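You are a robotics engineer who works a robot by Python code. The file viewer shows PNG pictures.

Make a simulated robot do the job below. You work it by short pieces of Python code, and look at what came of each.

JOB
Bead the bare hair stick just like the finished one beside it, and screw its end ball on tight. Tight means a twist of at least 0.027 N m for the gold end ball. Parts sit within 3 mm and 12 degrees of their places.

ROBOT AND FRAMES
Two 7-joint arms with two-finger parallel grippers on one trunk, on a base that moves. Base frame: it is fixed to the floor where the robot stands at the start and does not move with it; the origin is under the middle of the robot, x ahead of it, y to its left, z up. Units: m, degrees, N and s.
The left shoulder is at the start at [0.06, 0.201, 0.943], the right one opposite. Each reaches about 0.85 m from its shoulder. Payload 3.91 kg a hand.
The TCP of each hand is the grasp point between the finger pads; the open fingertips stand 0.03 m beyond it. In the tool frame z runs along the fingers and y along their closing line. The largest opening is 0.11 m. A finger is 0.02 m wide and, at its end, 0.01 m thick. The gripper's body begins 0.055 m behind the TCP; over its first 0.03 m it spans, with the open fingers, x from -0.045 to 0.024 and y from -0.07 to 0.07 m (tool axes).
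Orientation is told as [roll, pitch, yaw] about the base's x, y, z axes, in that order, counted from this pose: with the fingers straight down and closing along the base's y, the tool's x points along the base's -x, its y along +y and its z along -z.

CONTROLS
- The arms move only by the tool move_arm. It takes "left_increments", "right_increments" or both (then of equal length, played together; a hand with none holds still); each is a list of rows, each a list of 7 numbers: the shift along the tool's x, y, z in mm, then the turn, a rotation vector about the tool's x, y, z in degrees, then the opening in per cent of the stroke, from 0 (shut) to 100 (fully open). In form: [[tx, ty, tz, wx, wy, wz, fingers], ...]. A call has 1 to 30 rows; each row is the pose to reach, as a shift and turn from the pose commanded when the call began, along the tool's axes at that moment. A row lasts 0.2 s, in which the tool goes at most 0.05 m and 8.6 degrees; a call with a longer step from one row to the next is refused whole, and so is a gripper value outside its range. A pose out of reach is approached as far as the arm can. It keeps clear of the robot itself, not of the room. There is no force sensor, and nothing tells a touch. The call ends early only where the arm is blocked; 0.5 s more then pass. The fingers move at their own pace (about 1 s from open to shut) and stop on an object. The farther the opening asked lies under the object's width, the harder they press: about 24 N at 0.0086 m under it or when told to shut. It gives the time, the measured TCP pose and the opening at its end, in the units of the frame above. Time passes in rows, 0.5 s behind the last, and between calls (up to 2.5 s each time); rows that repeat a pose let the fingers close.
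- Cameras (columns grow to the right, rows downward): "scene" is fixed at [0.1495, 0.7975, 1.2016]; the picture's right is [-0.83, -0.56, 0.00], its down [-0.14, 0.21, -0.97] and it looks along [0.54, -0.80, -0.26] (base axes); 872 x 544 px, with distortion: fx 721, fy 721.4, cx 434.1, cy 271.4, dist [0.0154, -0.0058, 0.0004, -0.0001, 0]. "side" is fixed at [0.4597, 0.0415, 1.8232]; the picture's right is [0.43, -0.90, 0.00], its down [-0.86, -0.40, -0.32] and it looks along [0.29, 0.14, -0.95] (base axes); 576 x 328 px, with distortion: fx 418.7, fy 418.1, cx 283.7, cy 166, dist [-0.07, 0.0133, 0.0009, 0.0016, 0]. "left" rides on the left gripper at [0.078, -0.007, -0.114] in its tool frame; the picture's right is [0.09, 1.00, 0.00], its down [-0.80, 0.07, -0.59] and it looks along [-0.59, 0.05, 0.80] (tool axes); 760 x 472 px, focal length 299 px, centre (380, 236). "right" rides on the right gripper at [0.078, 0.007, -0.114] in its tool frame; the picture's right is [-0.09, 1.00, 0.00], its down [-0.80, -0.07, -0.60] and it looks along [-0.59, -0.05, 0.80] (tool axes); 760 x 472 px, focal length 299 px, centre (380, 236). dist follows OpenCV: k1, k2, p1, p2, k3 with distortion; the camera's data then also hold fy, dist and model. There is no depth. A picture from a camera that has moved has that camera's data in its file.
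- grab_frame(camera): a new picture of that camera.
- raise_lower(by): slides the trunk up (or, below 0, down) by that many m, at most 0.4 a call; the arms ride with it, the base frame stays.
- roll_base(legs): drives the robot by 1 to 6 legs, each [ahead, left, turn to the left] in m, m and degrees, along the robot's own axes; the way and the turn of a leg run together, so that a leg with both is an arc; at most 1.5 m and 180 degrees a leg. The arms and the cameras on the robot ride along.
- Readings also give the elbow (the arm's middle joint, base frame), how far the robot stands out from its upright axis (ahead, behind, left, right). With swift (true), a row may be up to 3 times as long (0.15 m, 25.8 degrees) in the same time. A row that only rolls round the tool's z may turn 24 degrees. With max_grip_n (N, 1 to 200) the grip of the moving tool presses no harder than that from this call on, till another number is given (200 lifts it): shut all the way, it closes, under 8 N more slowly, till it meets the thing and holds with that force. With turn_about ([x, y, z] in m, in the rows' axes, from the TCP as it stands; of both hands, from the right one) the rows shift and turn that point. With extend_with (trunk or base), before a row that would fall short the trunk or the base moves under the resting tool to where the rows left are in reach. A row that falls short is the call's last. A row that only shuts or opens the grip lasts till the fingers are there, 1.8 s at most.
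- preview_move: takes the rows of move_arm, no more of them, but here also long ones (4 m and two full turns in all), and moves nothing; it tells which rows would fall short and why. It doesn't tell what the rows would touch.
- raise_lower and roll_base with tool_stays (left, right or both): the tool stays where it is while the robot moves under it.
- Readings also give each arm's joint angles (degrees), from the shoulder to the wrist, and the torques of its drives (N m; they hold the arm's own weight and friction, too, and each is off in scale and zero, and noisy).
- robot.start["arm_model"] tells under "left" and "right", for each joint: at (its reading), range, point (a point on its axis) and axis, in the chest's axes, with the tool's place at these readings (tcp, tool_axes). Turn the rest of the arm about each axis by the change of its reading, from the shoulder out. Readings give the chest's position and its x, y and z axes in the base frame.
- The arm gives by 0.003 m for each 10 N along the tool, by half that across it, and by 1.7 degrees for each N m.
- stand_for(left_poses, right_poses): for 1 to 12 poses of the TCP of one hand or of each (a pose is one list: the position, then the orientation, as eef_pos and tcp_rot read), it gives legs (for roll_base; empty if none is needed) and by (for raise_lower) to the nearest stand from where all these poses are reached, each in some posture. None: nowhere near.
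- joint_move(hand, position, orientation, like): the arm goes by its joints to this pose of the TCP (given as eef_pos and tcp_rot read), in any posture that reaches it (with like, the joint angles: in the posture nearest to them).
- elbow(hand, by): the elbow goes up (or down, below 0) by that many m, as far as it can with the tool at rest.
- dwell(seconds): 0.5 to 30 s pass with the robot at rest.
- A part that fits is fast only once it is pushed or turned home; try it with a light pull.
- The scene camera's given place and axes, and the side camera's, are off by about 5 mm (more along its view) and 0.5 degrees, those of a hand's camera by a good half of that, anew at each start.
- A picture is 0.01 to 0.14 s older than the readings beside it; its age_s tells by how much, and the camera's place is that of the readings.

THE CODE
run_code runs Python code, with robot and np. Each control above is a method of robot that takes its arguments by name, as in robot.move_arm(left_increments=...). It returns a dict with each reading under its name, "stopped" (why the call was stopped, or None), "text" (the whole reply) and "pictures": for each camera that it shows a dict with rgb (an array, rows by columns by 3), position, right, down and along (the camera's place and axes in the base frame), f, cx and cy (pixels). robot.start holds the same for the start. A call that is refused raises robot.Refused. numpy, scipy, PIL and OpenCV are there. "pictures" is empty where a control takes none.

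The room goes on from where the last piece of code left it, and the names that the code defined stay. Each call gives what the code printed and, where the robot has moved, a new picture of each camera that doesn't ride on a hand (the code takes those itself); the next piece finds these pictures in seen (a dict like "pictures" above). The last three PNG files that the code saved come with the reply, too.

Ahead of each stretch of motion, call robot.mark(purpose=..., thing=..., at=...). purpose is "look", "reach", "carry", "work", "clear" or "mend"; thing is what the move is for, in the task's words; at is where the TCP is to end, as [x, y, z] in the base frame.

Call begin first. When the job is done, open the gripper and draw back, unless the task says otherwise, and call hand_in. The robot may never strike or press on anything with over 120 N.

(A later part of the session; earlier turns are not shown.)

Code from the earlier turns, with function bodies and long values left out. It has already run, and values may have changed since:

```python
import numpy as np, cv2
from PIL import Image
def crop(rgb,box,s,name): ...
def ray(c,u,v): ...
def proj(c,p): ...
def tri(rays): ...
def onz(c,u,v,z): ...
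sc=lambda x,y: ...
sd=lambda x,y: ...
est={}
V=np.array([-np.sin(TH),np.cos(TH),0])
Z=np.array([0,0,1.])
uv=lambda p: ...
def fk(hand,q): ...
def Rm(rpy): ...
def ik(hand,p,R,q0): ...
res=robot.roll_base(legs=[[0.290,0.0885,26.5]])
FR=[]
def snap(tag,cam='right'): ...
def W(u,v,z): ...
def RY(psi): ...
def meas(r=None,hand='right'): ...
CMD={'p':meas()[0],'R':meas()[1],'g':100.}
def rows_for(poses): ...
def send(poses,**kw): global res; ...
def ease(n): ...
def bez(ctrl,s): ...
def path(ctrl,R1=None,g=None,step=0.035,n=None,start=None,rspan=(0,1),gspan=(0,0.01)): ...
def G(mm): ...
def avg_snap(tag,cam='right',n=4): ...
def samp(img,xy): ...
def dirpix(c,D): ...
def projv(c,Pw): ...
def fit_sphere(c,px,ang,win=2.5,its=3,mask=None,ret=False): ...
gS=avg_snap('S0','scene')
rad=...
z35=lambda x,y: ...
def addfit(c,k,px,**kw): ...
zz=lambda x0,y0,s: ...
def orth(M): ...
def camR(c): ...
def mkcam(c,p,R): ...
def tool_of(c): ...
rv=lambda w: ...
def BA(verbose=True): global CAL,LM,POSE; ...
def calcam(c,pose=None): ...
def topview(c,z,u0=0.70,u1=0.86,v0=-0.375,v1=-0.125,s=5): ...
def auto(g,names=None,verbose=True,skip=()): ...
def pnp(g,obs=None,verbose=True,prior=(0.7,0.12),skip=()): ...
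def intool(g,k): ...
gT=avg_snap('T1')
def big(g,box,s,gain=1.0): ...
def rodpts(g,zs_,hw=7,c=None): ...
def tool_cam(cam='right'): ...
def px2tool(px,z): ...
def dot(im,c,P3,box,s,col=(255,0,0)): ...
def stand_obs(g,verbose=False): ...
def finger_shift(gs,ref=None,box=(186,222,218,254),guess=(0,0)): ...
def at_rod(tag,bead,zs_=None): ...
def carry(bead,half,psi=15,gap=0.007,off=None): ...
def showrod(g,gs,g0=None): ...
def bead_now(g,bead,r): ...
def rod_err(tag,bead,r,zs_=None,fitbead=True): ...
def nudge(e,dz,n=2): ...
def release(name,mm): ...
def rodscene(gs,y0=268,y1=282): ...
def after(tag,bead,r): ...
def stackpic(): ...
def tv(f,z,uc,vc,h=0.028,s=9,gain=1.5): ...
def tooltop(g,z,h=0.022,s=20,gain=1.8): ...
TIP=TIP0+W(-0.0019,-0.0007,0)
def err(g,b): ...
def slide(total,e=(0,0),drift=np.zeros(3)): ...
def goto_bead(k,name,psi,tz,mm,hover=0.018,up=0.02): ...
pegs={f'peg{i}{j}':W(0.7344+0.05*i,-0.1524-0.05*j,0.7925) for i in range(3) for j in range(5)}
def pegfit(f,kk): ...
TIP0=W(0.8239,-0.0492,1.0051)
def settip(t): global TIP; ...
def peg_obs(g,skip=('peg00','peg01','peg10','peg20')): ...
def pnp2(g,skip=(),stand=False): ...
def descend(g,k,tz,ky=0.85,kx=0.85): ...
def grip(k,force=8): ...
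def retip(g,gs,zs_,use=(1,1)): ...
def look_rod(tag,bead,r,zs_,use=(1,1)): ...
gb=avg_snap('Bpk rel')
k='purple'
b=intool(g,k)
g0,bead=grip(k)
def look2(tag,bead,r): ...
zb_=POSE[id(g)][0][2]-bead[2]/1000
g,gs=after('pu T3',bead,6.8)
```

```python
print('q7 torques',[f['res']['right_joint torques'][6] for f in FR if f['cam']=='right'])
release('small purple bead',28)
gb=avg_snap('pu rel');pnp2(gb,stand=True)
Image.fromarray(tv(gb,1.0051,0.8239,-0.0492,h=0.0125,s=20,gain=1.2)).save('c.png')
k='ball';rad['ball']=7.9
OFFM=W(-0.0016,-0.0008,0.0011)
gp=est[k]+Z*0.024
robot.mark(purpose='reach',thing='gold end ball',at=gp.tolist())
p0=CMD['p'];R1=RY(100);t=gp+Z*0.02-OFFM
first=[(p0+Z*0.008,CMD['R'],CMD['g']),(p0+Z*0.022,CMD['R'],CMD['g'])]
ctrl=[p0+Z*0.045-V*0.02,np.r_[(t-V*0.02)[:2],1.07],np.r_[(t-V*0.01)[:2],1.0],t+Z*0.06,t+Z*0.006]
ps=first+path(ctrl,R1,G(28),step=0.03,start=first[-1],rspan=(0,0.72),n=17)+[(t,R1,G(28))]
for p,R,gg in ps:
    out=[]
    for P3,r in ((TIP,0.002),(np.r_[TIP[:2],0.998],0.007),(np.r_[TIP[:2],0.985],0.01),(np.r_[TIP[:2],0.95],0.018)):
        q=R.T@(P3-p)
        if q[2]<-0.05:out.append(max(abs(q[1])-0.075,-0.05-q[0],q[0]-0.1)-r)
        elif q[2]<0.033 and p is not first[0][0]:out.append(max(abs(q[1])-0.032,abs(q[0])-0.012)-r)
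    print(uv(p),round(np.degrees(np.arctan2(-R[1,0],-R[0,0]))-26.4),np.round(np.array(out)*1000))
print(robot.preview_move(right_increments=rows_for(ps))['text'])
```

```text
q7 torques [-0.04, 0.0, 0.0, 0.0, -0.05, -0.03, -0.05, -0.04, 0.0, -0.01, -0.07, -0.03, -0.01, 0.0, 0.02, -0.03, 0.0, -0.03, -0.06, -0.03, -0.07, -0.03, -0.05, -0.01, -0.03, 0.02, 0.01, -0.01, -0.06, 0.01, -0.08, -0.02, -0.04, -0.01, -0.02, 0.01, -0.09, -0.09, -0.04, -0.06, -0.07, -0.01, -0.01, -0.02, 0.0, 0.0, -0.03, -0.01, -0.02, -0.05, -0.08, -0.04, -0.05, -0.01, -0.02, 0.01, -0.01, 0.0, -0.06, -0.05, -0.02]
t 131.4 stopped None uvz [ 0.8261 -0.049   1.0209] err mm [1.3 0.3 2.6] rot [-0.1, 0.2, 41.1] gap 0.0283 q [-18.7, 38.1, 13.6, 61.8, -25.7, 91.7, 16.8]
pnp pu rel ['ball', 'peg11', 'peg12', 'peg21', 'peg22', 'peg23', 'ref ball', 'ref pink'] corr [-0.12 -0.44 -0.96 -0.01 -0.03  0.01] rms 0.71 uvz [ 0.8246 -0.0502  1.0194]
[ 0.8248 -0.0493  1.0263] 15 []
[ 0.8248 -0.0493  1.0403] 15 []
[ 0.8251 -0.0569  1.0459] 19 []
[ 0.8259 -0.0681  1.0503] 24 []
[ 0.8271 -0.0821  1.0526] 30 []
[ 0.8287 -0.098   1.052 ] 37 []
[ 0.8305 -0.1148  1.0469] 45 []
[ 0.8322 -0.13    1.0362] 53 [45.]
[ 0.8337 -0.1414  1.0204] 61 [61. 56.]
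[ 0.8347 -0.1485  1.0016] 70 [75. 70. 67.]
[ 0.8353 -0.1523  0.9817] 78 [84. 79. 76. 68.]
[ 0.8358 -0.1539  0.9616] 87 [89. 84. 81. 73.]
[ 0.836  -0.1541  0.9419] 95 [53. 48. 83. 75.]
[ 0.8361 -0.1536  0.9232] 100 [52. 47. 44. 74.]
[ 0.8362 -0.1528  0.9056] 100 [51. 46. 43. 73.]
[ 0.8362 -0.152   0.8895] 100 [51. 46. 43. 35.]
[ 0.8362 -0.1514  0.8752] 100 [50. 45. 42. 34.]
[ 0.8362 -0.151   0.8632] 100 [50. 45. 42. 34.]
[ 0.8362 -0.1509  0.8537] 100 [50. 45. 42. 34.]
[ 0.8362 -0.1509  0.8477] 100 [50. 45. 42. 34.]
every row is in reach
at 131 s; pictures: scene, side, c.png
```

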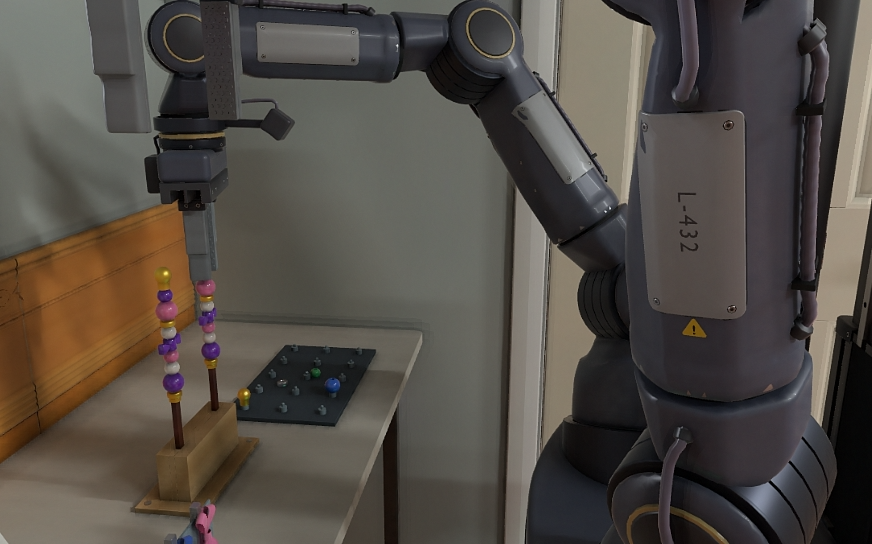

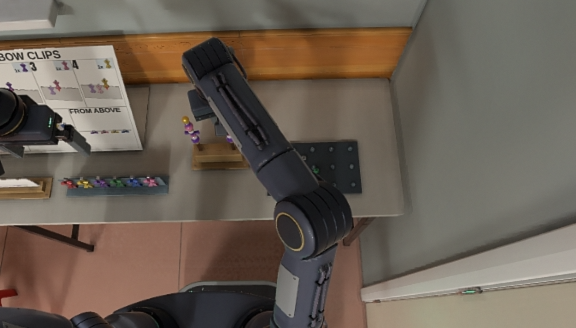

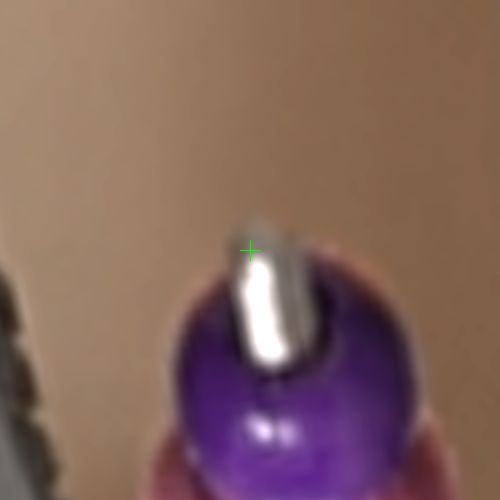

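```python
send(ps)
g=avg_snap('ball hover');pnp2(g);print(intool(g,k))
stackpic()
Image.fromarray(big(g,(200,20,560,280),3,1.4)).save('b.png')
```

```text
Traceback (most recent call last):
  File "code61", line 2, in <module>
    send(ps)
    ~~~~^^^^
  File "code6", line 19, in send
    res=robot.move_arm(right_increments=rows,**kw)
Refused: row 11 steps farther than a row can; nothing moved
at 131 s; pictures: scene, side
```

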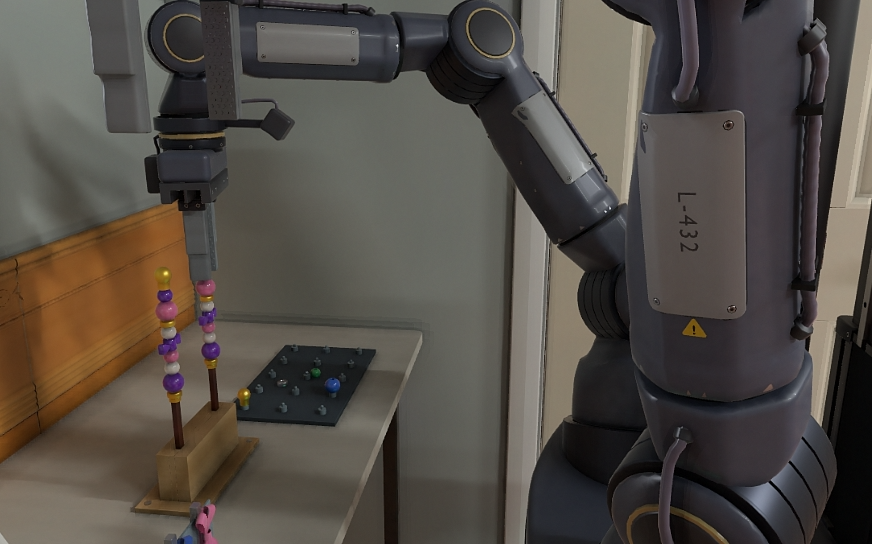

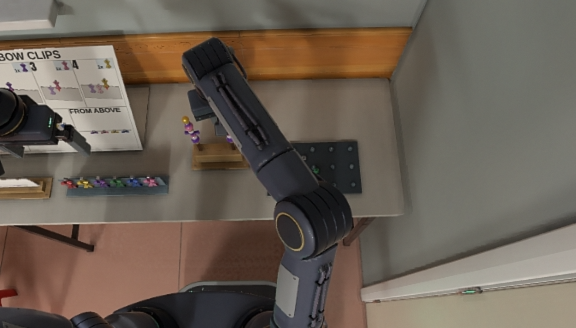

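```python
ps=first+path(ctrl,R1,G(28),step=0.03,start=first[-1],rspan=(0,0.85),n=16)+[(t,R1,G(28))]
send(ps)
g=avg_snap('ball hover');pnp2(g);print(intool(g,k))
stackpic()
Image.fromarray(big(g,(200,20,560,280),3,1.4)).save('b.png')
```

```text
t 135.6 stopped None uvz [ 0.8346 -0.1521  0.8482] err mm [-1.6 -1.2  0.5] rot [-0.1, 0.0, 126.3] gap 0.0283 q [6.9, 41.6, 24.1, 82.9, -38.6, 68.1, -69.9]
pnp ball hover ['ball', 'peg11', 'peg21'] corr [-0.28  0.25  0.32 -0.    0.01  0.01] rms 0.28 uvz [ 0.8345 -0.1527  0.8489]
[-1.   -0.28 44.16]
rod (np.float64(0.25), np.float64(6.5)) (np.float64(-0.94), np.float64(4.38))
at 136 s; pictures: scene, side, a.png, b.png
```

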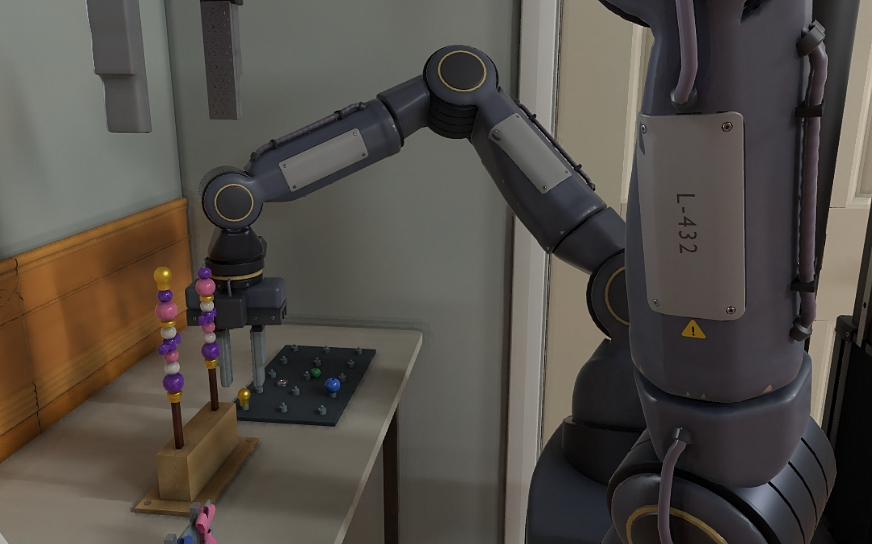

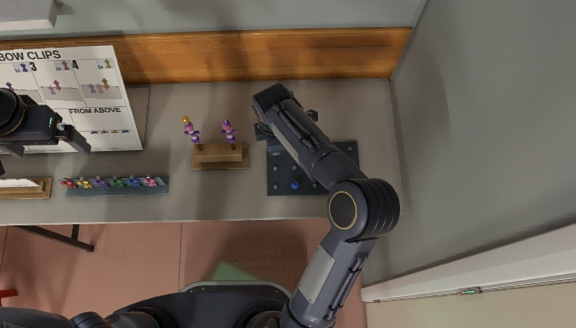

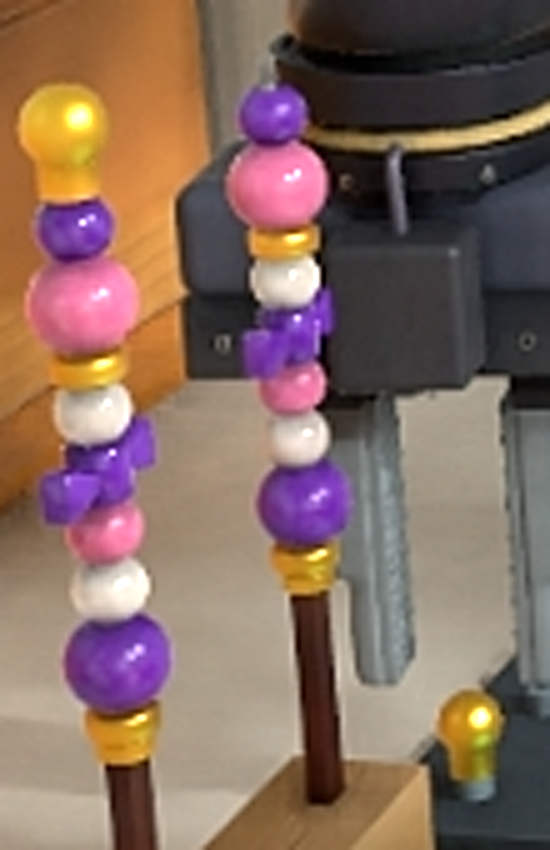

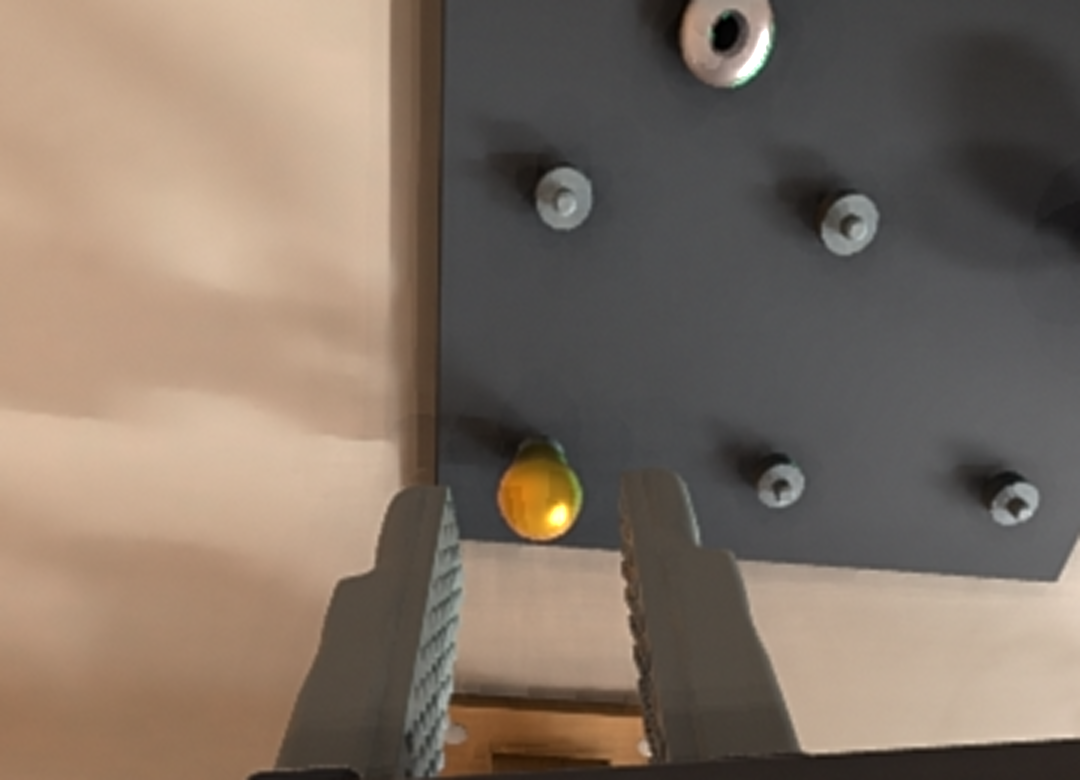

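```python
pegs['peg00']=np.r_[est['Bpurple'][:2],0.7915];pegs['peg10']=np.r_[est['Bpink'][:2],0.7915];pegs['peg20']=np.r_[est['ball'][:2],0.7915]
for kk in('peg00','peg10','peg20'):est[kk]=pegs[kk].copy()
peg_obs.__defaults__=(('peg01','peg20'),)
pnp2(g);print(intool(g,k))
g=descend(g,k,0.025)
b=intool(g,k)
assert abs(b[0])<1.0 and abs(b[1]+.3)<0.9 and 23.5<b[2]<26.5
g0,bead=grip(k,force=6)
gs0=avg_snap('ball held s','scene')
Image.fromarray(np.hstack([big(g0,(355,165,405,230),12,1.4),big(gs0,(222,355,272,420),12,1.7)])).save('a.png')
```

```text
pnp ball hover ['ball', 'peg00', 'peg10', 'peg11', 'peg21'] corr [-0.25  0.24  0.41  0.    0.01 -0.  ] rms 0.27 uvz [ 0.8345 -0.1527  0.849 ]
[-1.01 -0.25 44.25]
t 136.5 stopped None uvz [ 0.8339 -0.1509  0.8281] err mm [-2.1 -0.8 -0.3] rot [0.0, 0.0, 126.4] gap 0.0283 q [7.2, 43.2, 23.3, 84.2, -39.6, 65.4, -69.1]
pnp ball down ['Bblue', 'ball', 'peg00', 'peg10', 'peg11', 'peg21'] corr [-0.3  -0.29  1.01 -0.04  0.01  0.01] rms 0.51 uvz [ 0.8338 -0.1519  0.8289]
ball in tool [-0.06 -0.89 24.13]
t 137.8 stopped None uvz [ 0.8338 -0.1509  0.8285] err mm [-2.2 -0.8  0.1] rot [-0.2, 0.0, 126.3] gap 0.015 q [7.2, 43.1, 23.3, 84.3, -39.6, 65.3, -69.1]
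pnp ball held ['Bblue', 'peg00', 'peg10', 'peg11', 'peg21'] corr [-0.18 -0.44  0.8  -0.   -0.02  0.05] rms 0.51 uvz [ 0.8338 -0.152   0.8292]
held [-0.18 -0.83 24.4 ] by picture [-0.09 -0.3  24.4 ] e 0.3
at 138 s; pictures: scene, side, b.png, a.png
```

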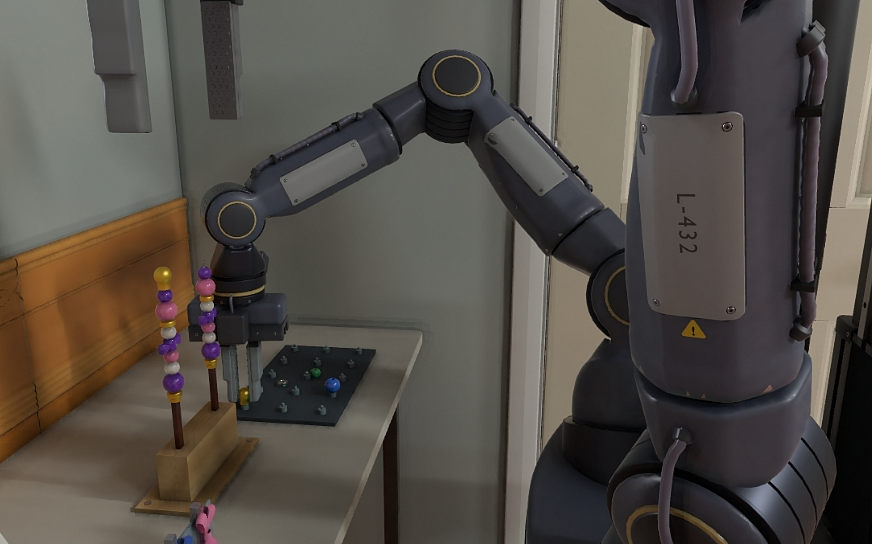

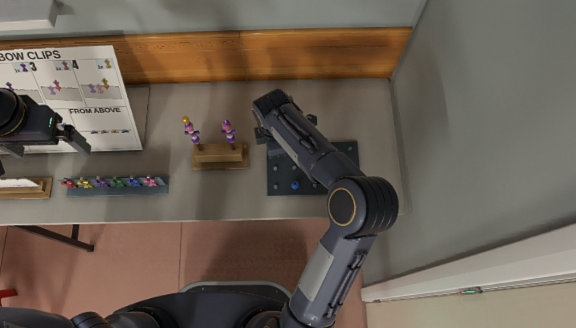

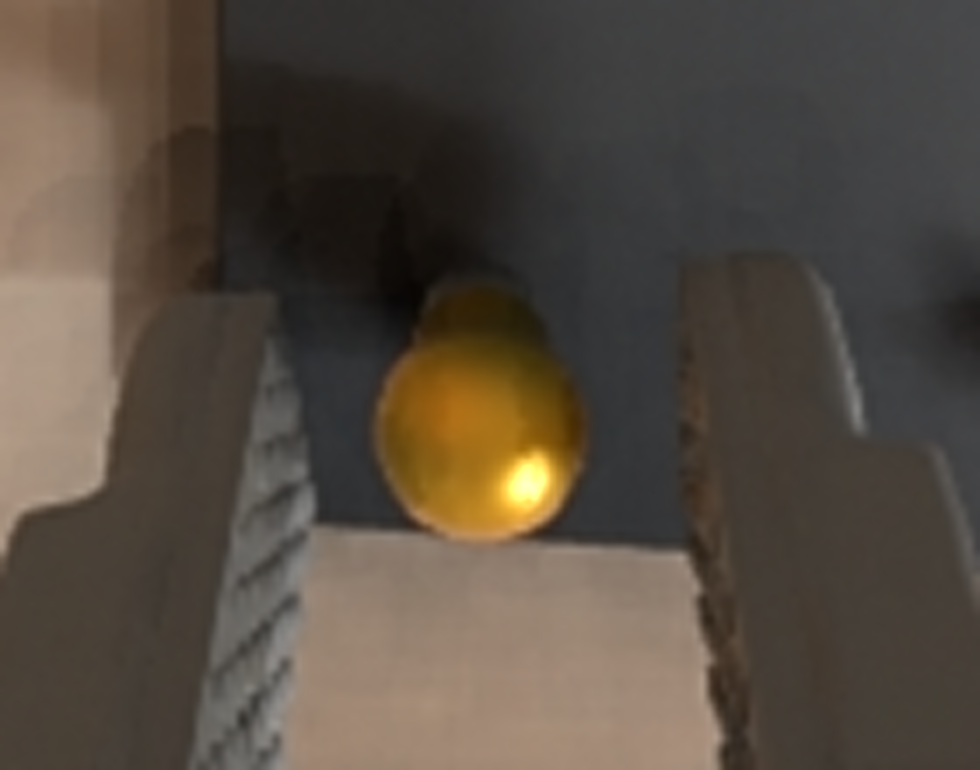

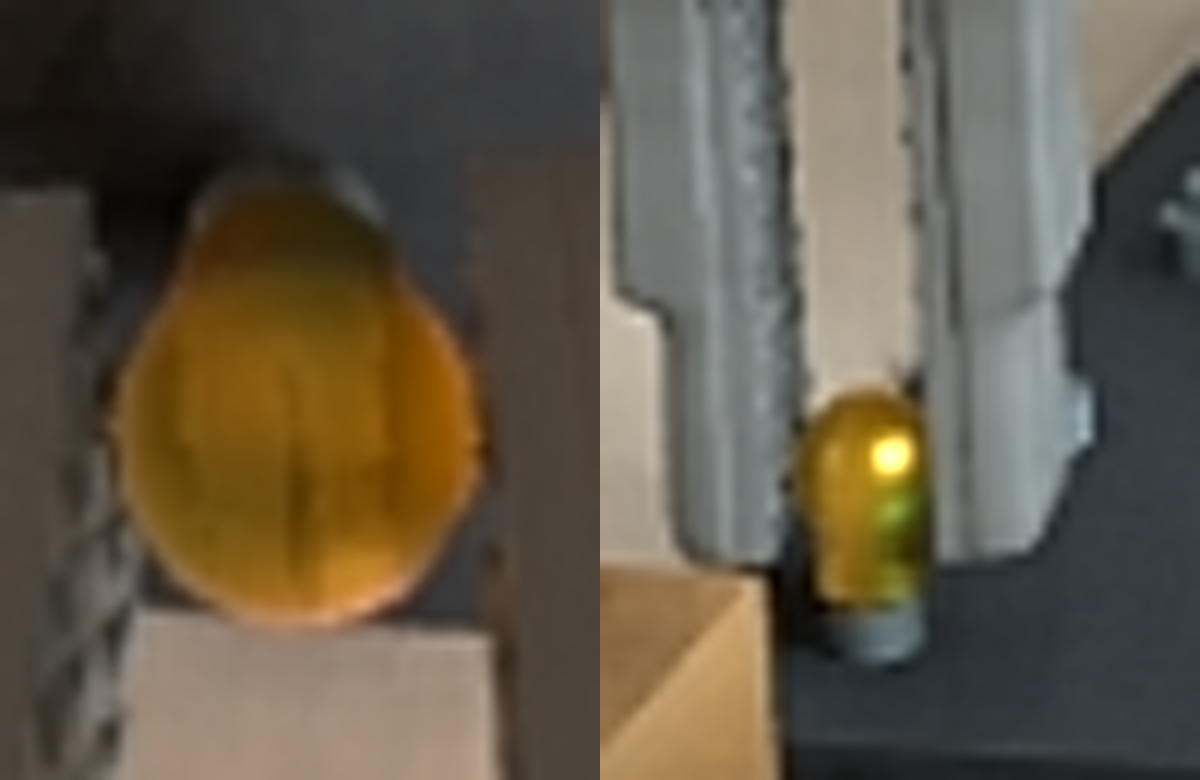

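```python
settip(TIP0+W(0.0002,-0.0007,0))
NECK=13.3
bead=np.array([-0.09,-0.35,24.4])
R1=RY(185);OFFT=W(-0.0008,-0.0007,0.0009)
t=TIP+Z*(0.0045+NECK/1000)-R1@bead/1000-OFFT
robot.mark(purpose='carry',thing='gold end ball',at=(t+OFFT-Z*0.006).tolist())
p0=CMD['p'];top=t[2]+0.018
first=[(p0+Z*0.004,CMD['R'],0.),(p0+Z*0.016,CMD['R'],0.)]
ctrl=[np.r_[p0[:2],top-0.03],np.r_[p0[:2],top+0.012],np.r_[(t-V*0.05)[:2],top+0.008],np.r_[t[:2],top],t+Z*0.008]
ps=first+path(ctrl,R1,start=first[-1],rspan=(0.15,0.97),n=16)+[(t+Z*0.003,R1,0.),(t,R1,0.)]
for p,R,gg in ps:
    out=[]
    for P3,r in ((TIP,0.002),(np.r_[TIP[:2],0.998],0.007),(np.r_[TIP[:2],0.985],0.01),(np.r_[TIP[:2],0.95],0.018)):
        q=R.T@(P3-p)
        if q[2]<-0.05:out.append(max(abs(q[1])-0.075,-0.05-q[0],q[0]-0.1)-r)
        elif q[2]<0.040:out.append(max(abs(q[1])-0.026,abs(q[0])-0.012)-r)
    assert min(out+[1])>0.02,(uv(p),out)
pv=robot.preview_move(right_increments=rows_for(ps))['text'];print(pv)
assert 'every row' in pv
send(ps)
print(res['text'])
g=avg_snap('ball T1');gs=avg_snap('ball T1s','scene')
Image.fromarray(big(g,(60,0,700,290),2,1.3)).save('b.png')
Image.fromarray(np.hstack([big(g0,(360,165,400,225),15,1.6),big(g,(360,165,400,225),15,1.4),big(gs,(183,225,223,285),15,1.7)])).save('a.png')
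```

```text
every row is in reach
t 142.2 stopped None uvz [ 0.8237 -0.0496  1.0476] err mm [-1.3 -0.1  1.2] rot [-0.1, -0.1, -148.8] gap 0.015 q [-6.8, 42.7, 43.1, 56.8, -42.9, 102.5, -145.1]
clock: 142.2
left_eef_pos: [0.5233, 0.5111, 1.1929]
left_tcp_rot: [-0.1, 0.1, 26.0]
left_finger_gap: 0.1099
left_joint angles: [-30.8, 11.6, -8.9, 59.9, -18.6, 115.1, 15.0]
left_joint torques: [-2.94, -5.4, 1.48, -5.56, -0.04, 0.14, -0.06]
left_elbow: [0.2429, 0.4547, 1.2645]
right_eef_pos: [0.7599, 0.3218, 1.0476]
right_tcp_rot: [-0.1, -0.1, -148.8]
right_finger_gap: 0.015
right_joint angles: [-6.8, 42.7, 43.1, 56.8, -42.9, 102.5, -145.1]
right_joint torques: [-8.44, -12.58, 2.14, -4.72, -0.15, 0.0, -0.03]
right_elbow: [0.6341, 0.0412, 1.1876]
right joints allow a turn about the tool's z of: [340.0, -30.0]
trunk travel left (down, up): [-0.387, 0.203]
robot x, y, heading: [0.2607, 0.149, 26.1]
stands out: [0.626, 0.287, 0.354, 0.342]
chest position: [0.2632, 0.1517, 0.9435]
chest axes: [[0.8986, 0.4387, -0.0019], [-0.4387, 0.8986, -0.0003], [0.0016, 0.0011, 1.0]]
at 142 s; pictures: scene, side, b.png, a.png
```

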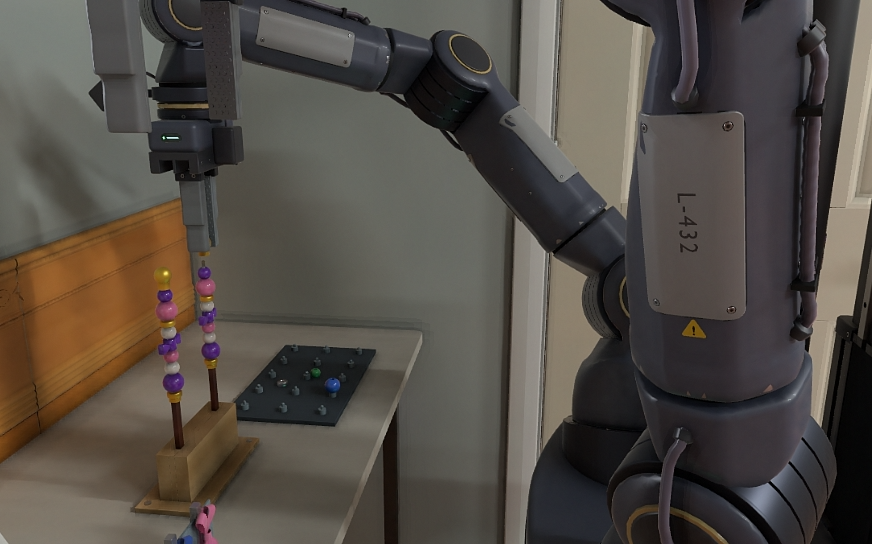

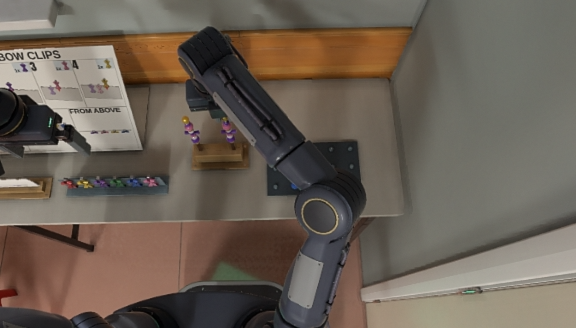

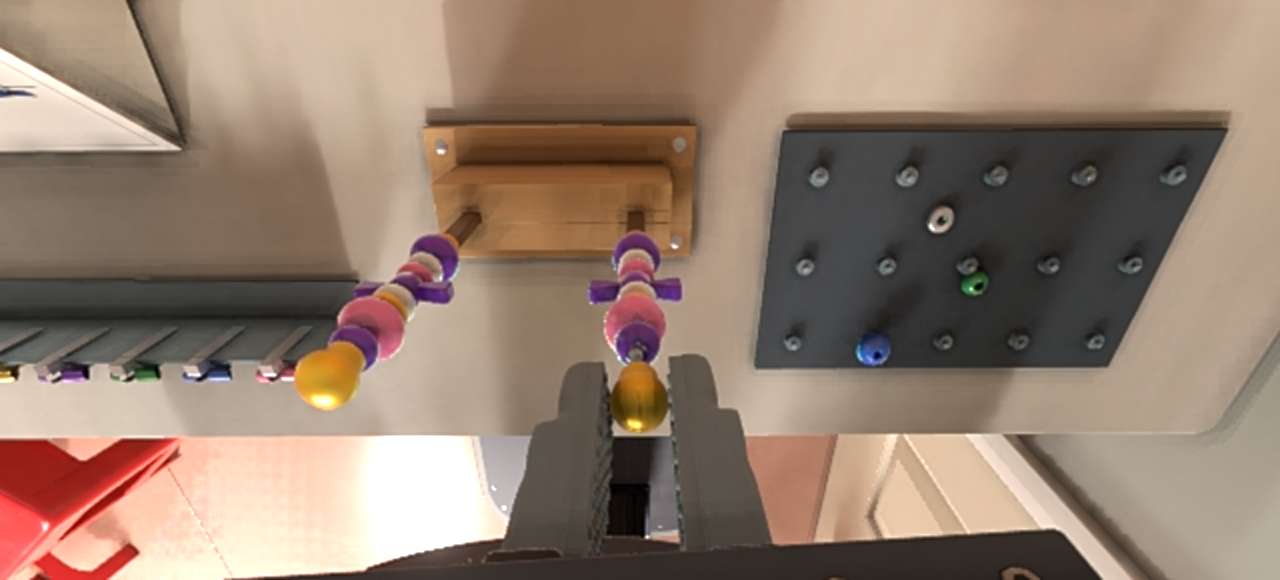

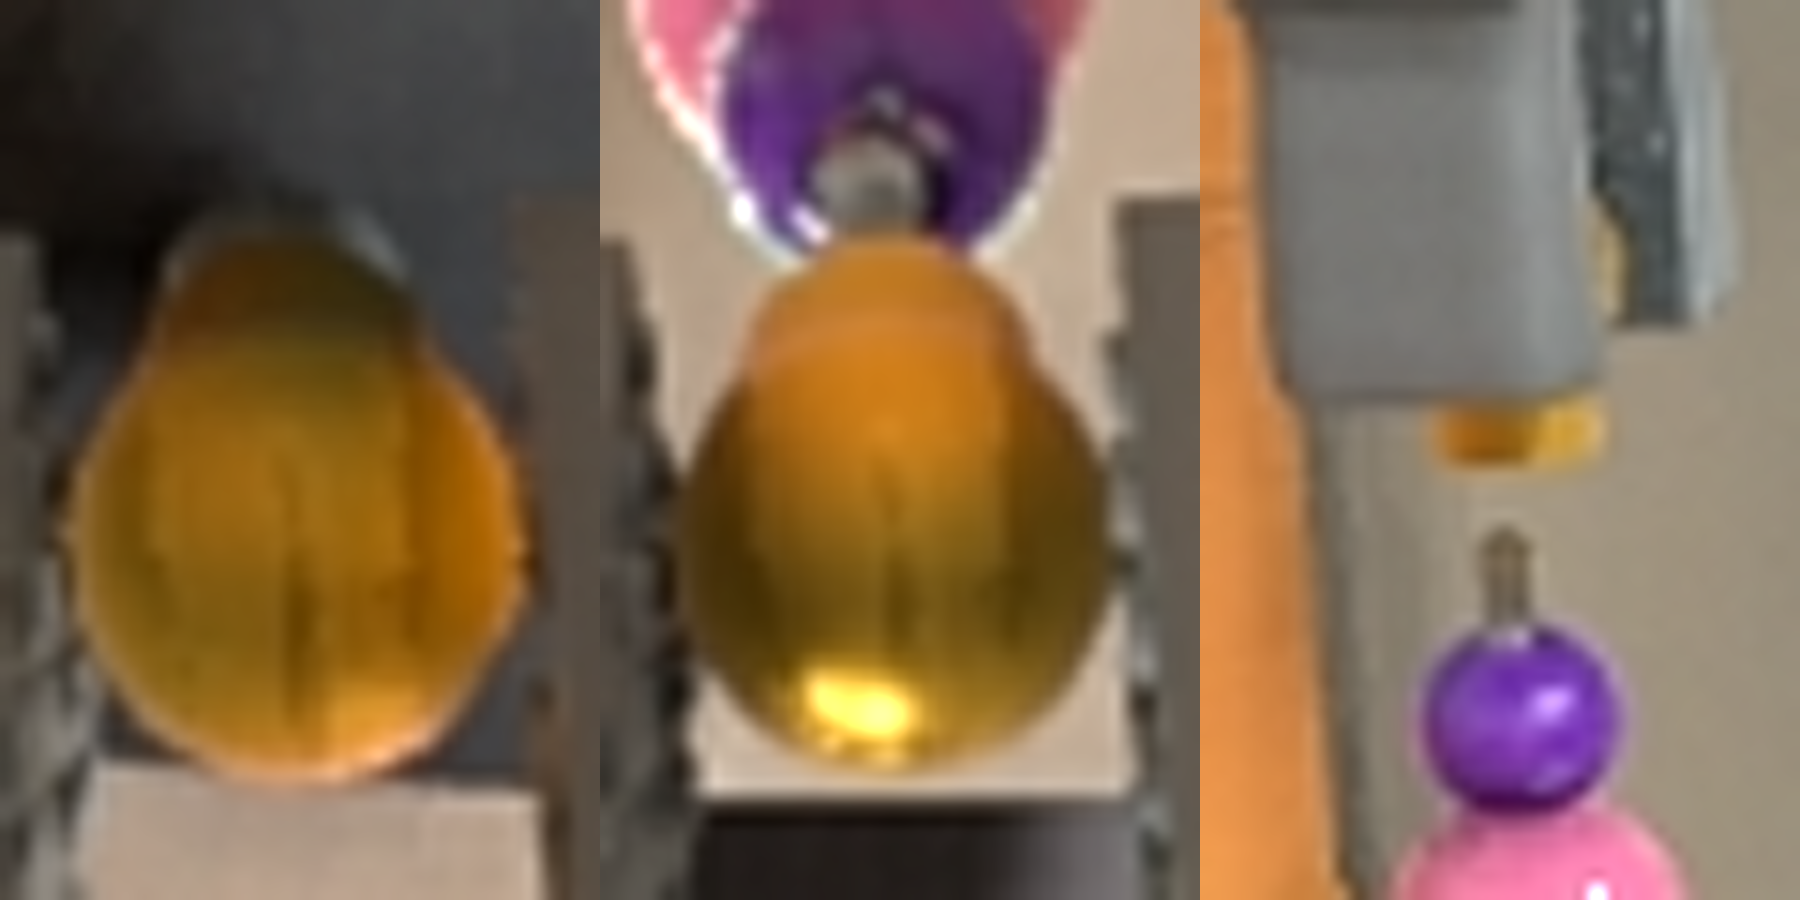

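```python
pnp2(g,stand=True);neck=np.array([-0.09,-0.55,37.7]);e=err(g,neck);print(uv(CMD['R']@np.r_[e,0]))
d=W(0.00125,0.0009,0)
send([(CMD['p']+d-Z*z,CMD['R'],0.) for z in(0.002,0.0033)])
g=avg_snap('ball T2');gs=avg_snap('ball T2s','scene');pnp2(g,stand=True);e=err(g,neck);print(uv(CMD['R']@np.r_[e,0]))
def showball(g,gs,name='a.png'):
    Image.fromarray(np.hstack([big(g,(355,140,405,225),11,1.3),big(gs,(178,230,228,315),11,1.7)])).save(name)
Image.fromarray(np.hstack([big(g,(360,165,400,225),15,1.4),big(gs,(183,225,223,285),15,1.7)])).save('a.png')
```

```text
pnp ball T1 ['Bblue', 'green', 'peg02', 'peg12', 'peg13', 'peg21', 'peg22', 'ref ball', 'ref pink'] corr [-1.29 -1.67  0.29  0.03 -0.04  0.15] rms 1.0 uvz [ 0.8223 -0.0509  1.0475]
=> rod minus bead [ 1.98 -0.26] centre above tip 4.7
[1.9489 0.4321 0.    ]
t 142.9 stopped None uvz [ 0.825  -0.0504  1.0439] err mm [-1.2 -1.8  0.8] rot [0.0, -0.1, -148.8] gap 0.015 q [-6.7, 43.0, 43.0, 56.9, -43.0, 102.2, -145.1]
pnp ball T2 ['Bblue', 'green', 'peg10', 'peg14', 'peg21', 'peg22', 'ref ball', 'ref pink'] corr [-1.01 -0.67 -0.07  0.08 -0.01  0.04] rms 0.96 uvz [ 0.8242 -0.0502  1.0441]
=> rod minus bead [0.05 0.28] centre above tip 1.3
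[ 0.0693 -0.2751  0.    ]
at 143 s; pictures: scene, side, a.png
```

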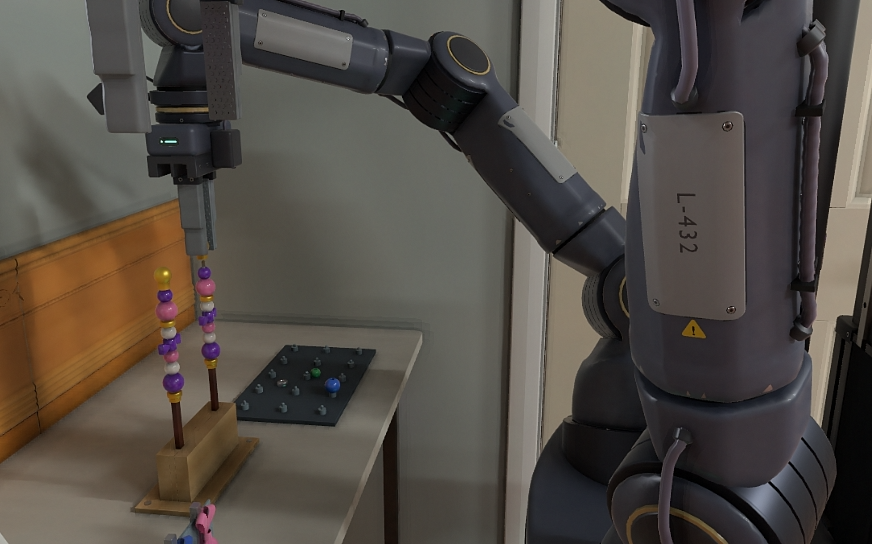

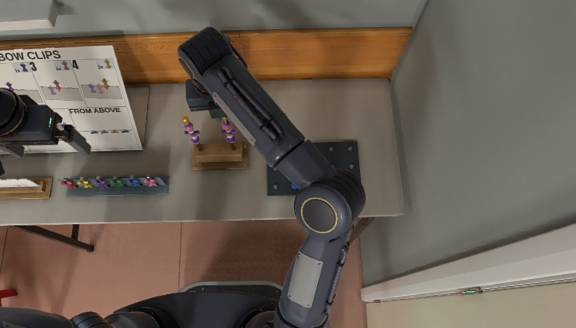

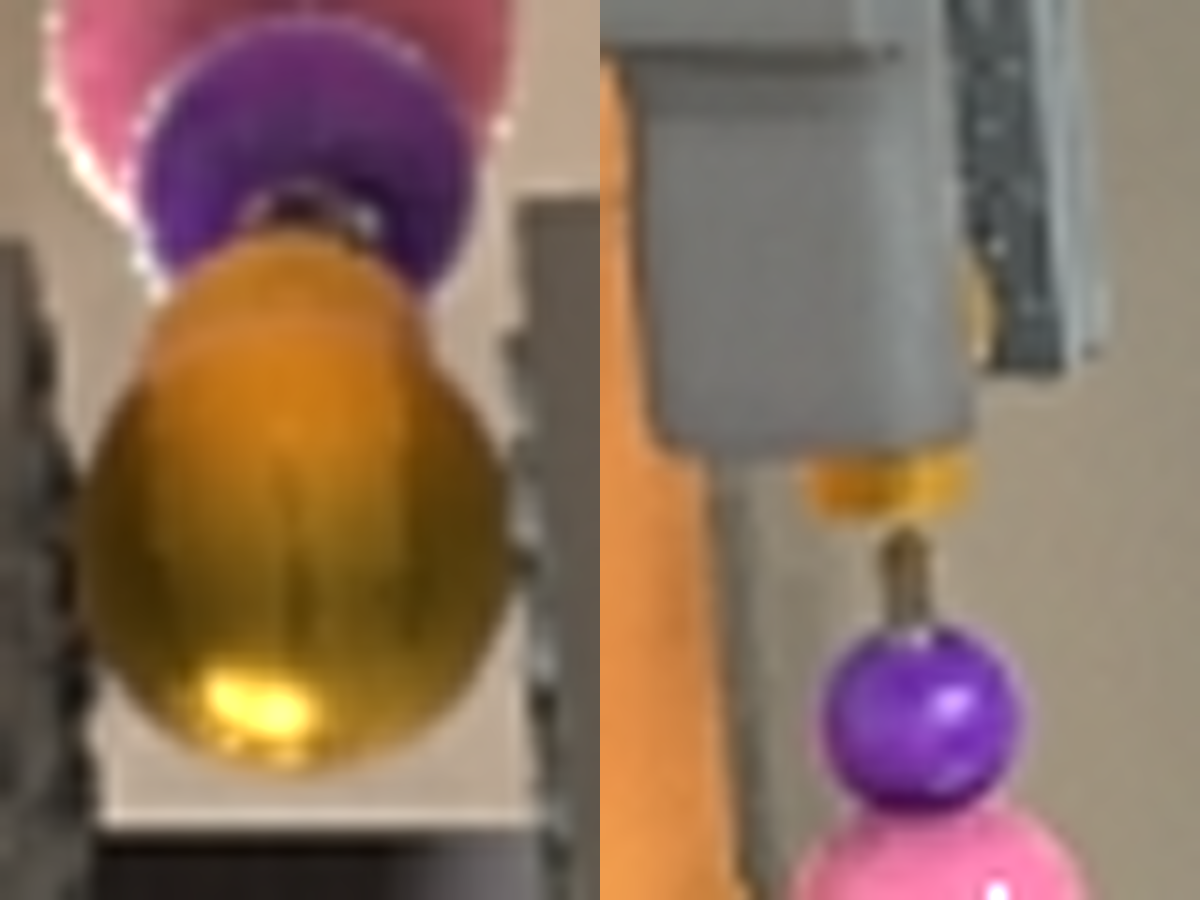

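```python
gH,gsH=g,gs
def tshift(a,b,box):
    x0,y0,x1,y1=box;ys,xs=np.mgrid[y0:y1,x0:x1];xy=np.stack([xs.ravel(),ys.ravel()],-1).astype(float)
    from scipy.optimize import minimize
    A=samp(a['rgbf'],xy);A=(A-A.mean(0)).ravel()
    def cc(x):
        B=samp(b['rgbf'],xy+x);B=(B-B.mean(0)).ravel();return -A@B/np.linalg.norm(A)/np.linalg.norm(B)
    x=min((np.array([dx,dy],float) for dx in range(-4,5) for dy in range(-6,7)),key=cc)
    r=minimize(cc,x,method='Nelder-Mead',options={'initial_simplex':[x,x+[.5,0],x+[0,.5]],'xatol':.01});return r.x.round(2),round(-r.fun,3)
def ballstate(tag,pic=True):
    g=avg_snap(tag);gs=avg_snap(tag+'s','scene');pnp2(g,stand=True)
    q,a,e=fit_sphere(g,np.array([379.3,201.3]),7.8/157,mask=lambda a:(a<200)|(a>340))
    print(tag,'ball px',q.round(2),'r',round(a*157,2),'e',round(e,2),'| stick shift px: stack',tshift(gsH,gs,(196,294,224,372)),'| q7 torque',res['right_joint torques'][6],res['right_joint torques'])
    if pic:showball(g,gs)
    return g,gs
q,a,e=fit_sphere(g,np.array([379.3,201.3]),7.8/157,mask=lambda a:(a<200)|(a>340));print(q)
d=W(-0.0006,-0.00005,0)
send([(CMD['p']+d-Z*z,CMD['R'],0.) for z in(0.0005,0.002,0.0036)])
g,gs=ballstate('ball T3')
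```

```text
[378.92799256 201.09702486]
t 143.8 stopped None uvz [ 0.8226 -0.0493  1.0414] err mm [-3.1 -0.6  1.9] rot [0.0, -0.1, -148.8] gap 0.015 q [-6.4, 42.9, 43.0, 57.8, -42.8, 101.6, -144.8]
pnp ball T3 ['green', 'peg03', 'peg10', 'peg22', 'ref pink'] corr [-0.46 -1.73 -0.2   0.03 -0.03  0.01] rms 0.33 uvz [ 0.8232 -0.0503  1.0411]
ball T3 ball px [378.87 200.98] r 7.8 e 0.21 | stick shift px: stack (array([0.  , 0.01]), np.float64(0.998)) | q7 torque -0.02 [-7.51, -13.43, 2.59, -4.41, -0.09, -0.04, -0.02]
at 144 s; pictures: scene, side, a.png
```

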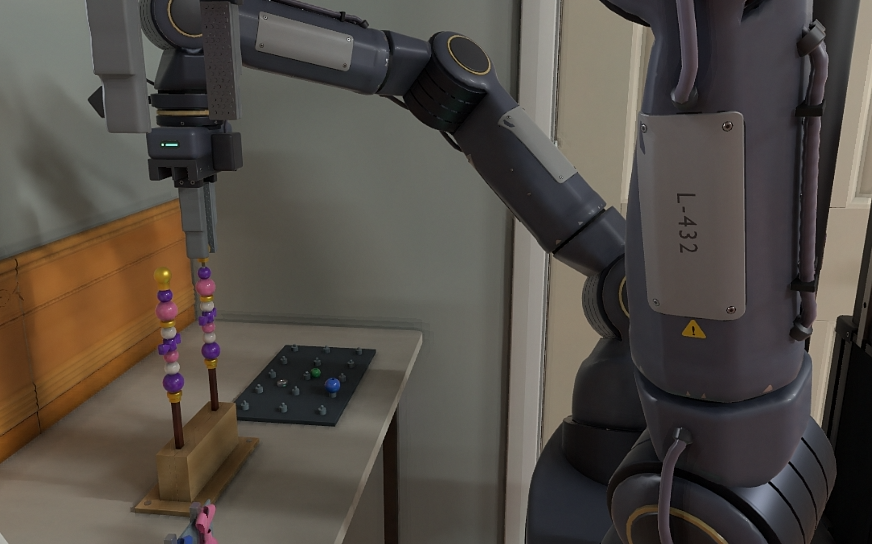

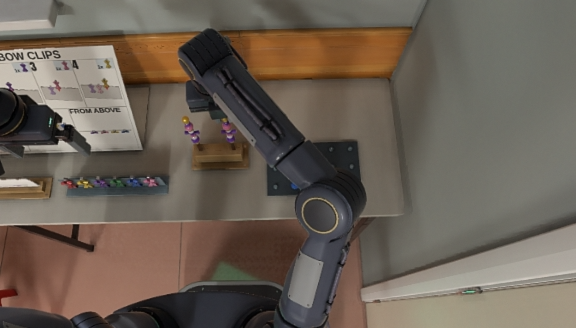

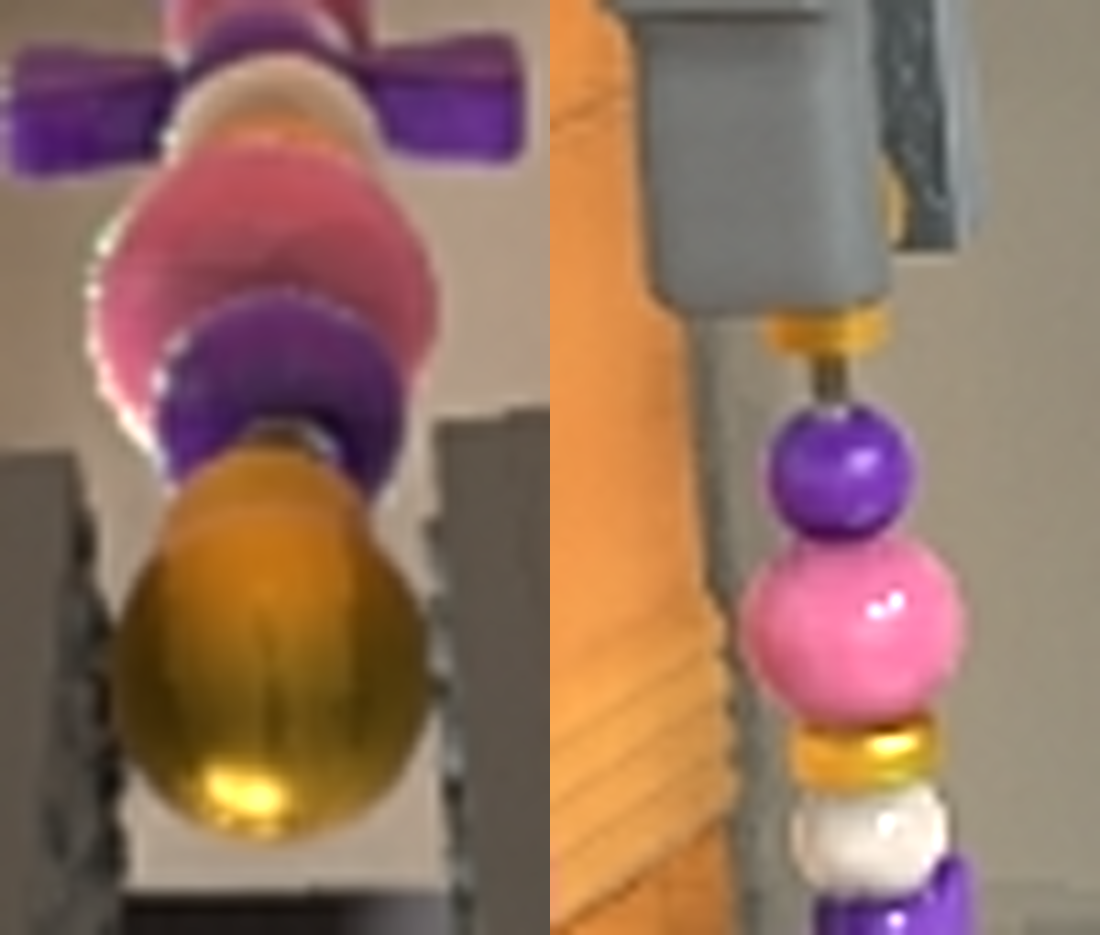

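```python
PSI=185.
def twist(deg,dz,lead=0.,step=20.,lat=np.zeros(3),grip=None,tail=[],**kw):
    """clockwise (seen from above) for deg>0, sinking dz mm, lead mm of it at the start"""
    global res,PSI
    n=int(np.ceil(abs(deg)/step))+1
    w=np.r_[0.5,np.ones(n-2),0.5] if n>2 else np.ones(n);s=np.cumsum(w)/w.sum()
    gq=CMD['g'] if grip is None else grip
    l=CMD['R'].T@lat*1000
    rows=[[float(l[0]*a),float(l[1]*a),float(lead*min(1,(i+1)/2)+(dz-lead)*a),0,0,float(deg*a),gq] for i,a in enumerate(s)]
    rows+=[rows[-1][:6]+[x] for x in tail]
    try:res=robot.move_arm(right_increments=rows,**kw)
    except robot.Refused as ex:
        print('refused:',ex,'-> swift');res=robot.move_arm(right_increments=rows,swift=True,**kw)
    PSI-=deg;CMD['p']=CMD['p']+lat-Z*dz/1000;CMD['R']=RY(PSI);CMD['g']=rows[-1][6]
    p,R=meas()
    print('t',res['clock'],'stopped',res['stopped'],'uvz',uv(p),'err mm',(uv(p-CMD['p'])*1000).round(1),'rot',res['right_tcp_rot'],'psi',PSI,'gap',res['right_finger_gap'],'q',res['right_joint angles'])
robot.mark(purpose='work',thing='gold end ball',at=np.r_[TIP[:2],1.037].tolist())
twist(170,1.5,lead=0.9)
g,gs=ballstate('ball S1')
```

```text
t 146.3 stopped None uvz [ 0.8236 -0.0489  1.0374] err mm [-2.1 -0.2 -0.6] rot [0.1, 0.0, 41.3] psi 15.0 gap 0.015 q [-20.4, 38.1, 12.1, 58.2, -24.5, 94.7, 15.6]
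pnp ball S1 ['peg10', 'peg11', 'peg22', 'peg23', 'ref ball', 'ref pink'] corr [ 0.7   0.66  0.8   0.    0.01 -0.07] rms 0.29 uvz [ 0.8244 -0.0491  1.0389]
ball S1 ball px [379.43 198.68] r 8.58 e 0.21 | stick shift px: stack (array([-0.04,  0.09]), np.float64(0.984)) | q7 torque -0.04 [-6.72, -12.19, 1.56, -5.25, -0.12, 0.03, -0.04]
at 146 s; pictures: scene, side, a.png
```

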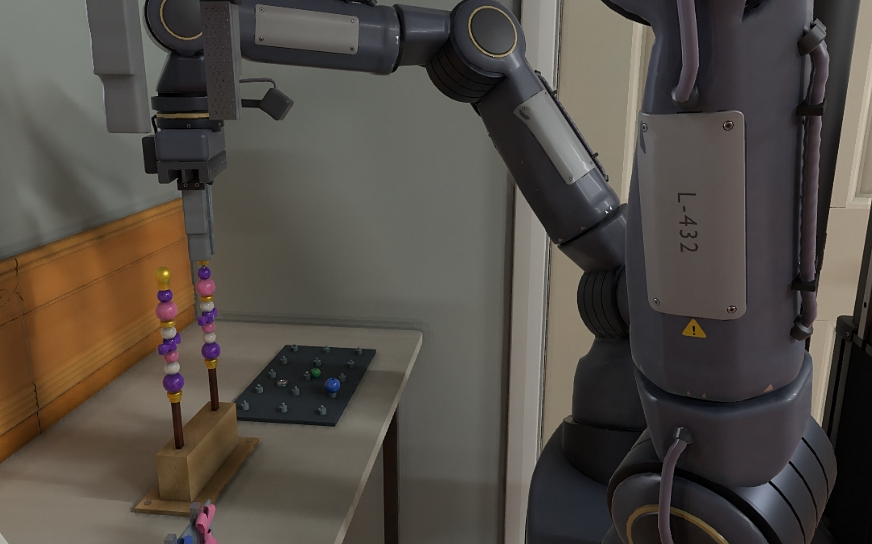

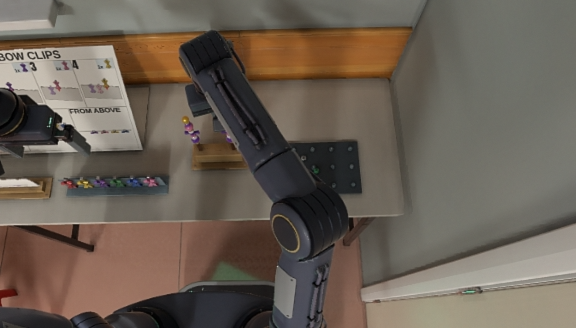

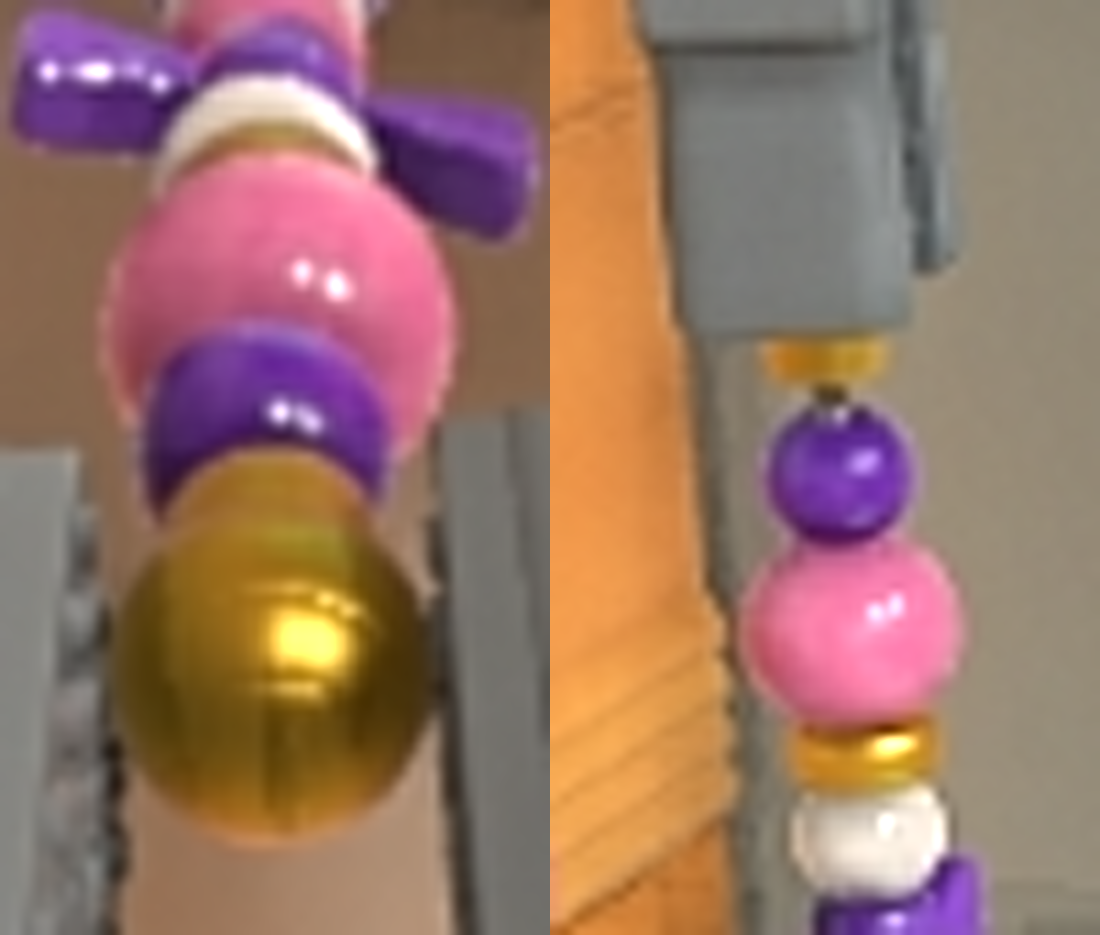

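```python
gS1_,gsS1=g,gs
twist(150,0.9,lead=0.3)
g,gs=ballstate('ball S2')
print([l for l in res['text'].split('\n') if 'allow' in l])
```

```text
t 148.4 stopped None uvz [ 0.8249 -0.048   1.0387] err mm [-0.8  0.7  1.6] rot [-0.1, 0.4, -108.5] psi -135.0 gap 0.015 q [-35.3, 38.5, -17.0, 58.3, -8.1, 91.7, 156.0]
pnp ball S2 ['green', 'peg11', 'ref ball'] corr [ 0.61 -1.21 -0.12  0.02 -0.04  0.08] rms 0.35 uvz [ 0.8248 -0.0493  1.0387]
ball S2 ball px [378.47 200.56] r 7.99 e 0.33 | stick shift px: stack (array([-0.41,  0.24]), np.float64(0.962)) | q7 torque -0.05 [-6.4, -10.29, 0.46, -5.73, -0.15, 0.04, -0.05]
["right joints allow a turn about the tool's z of: [20.0, -350.0]"]
at 148 s; pictures: scene, side, a.png
```

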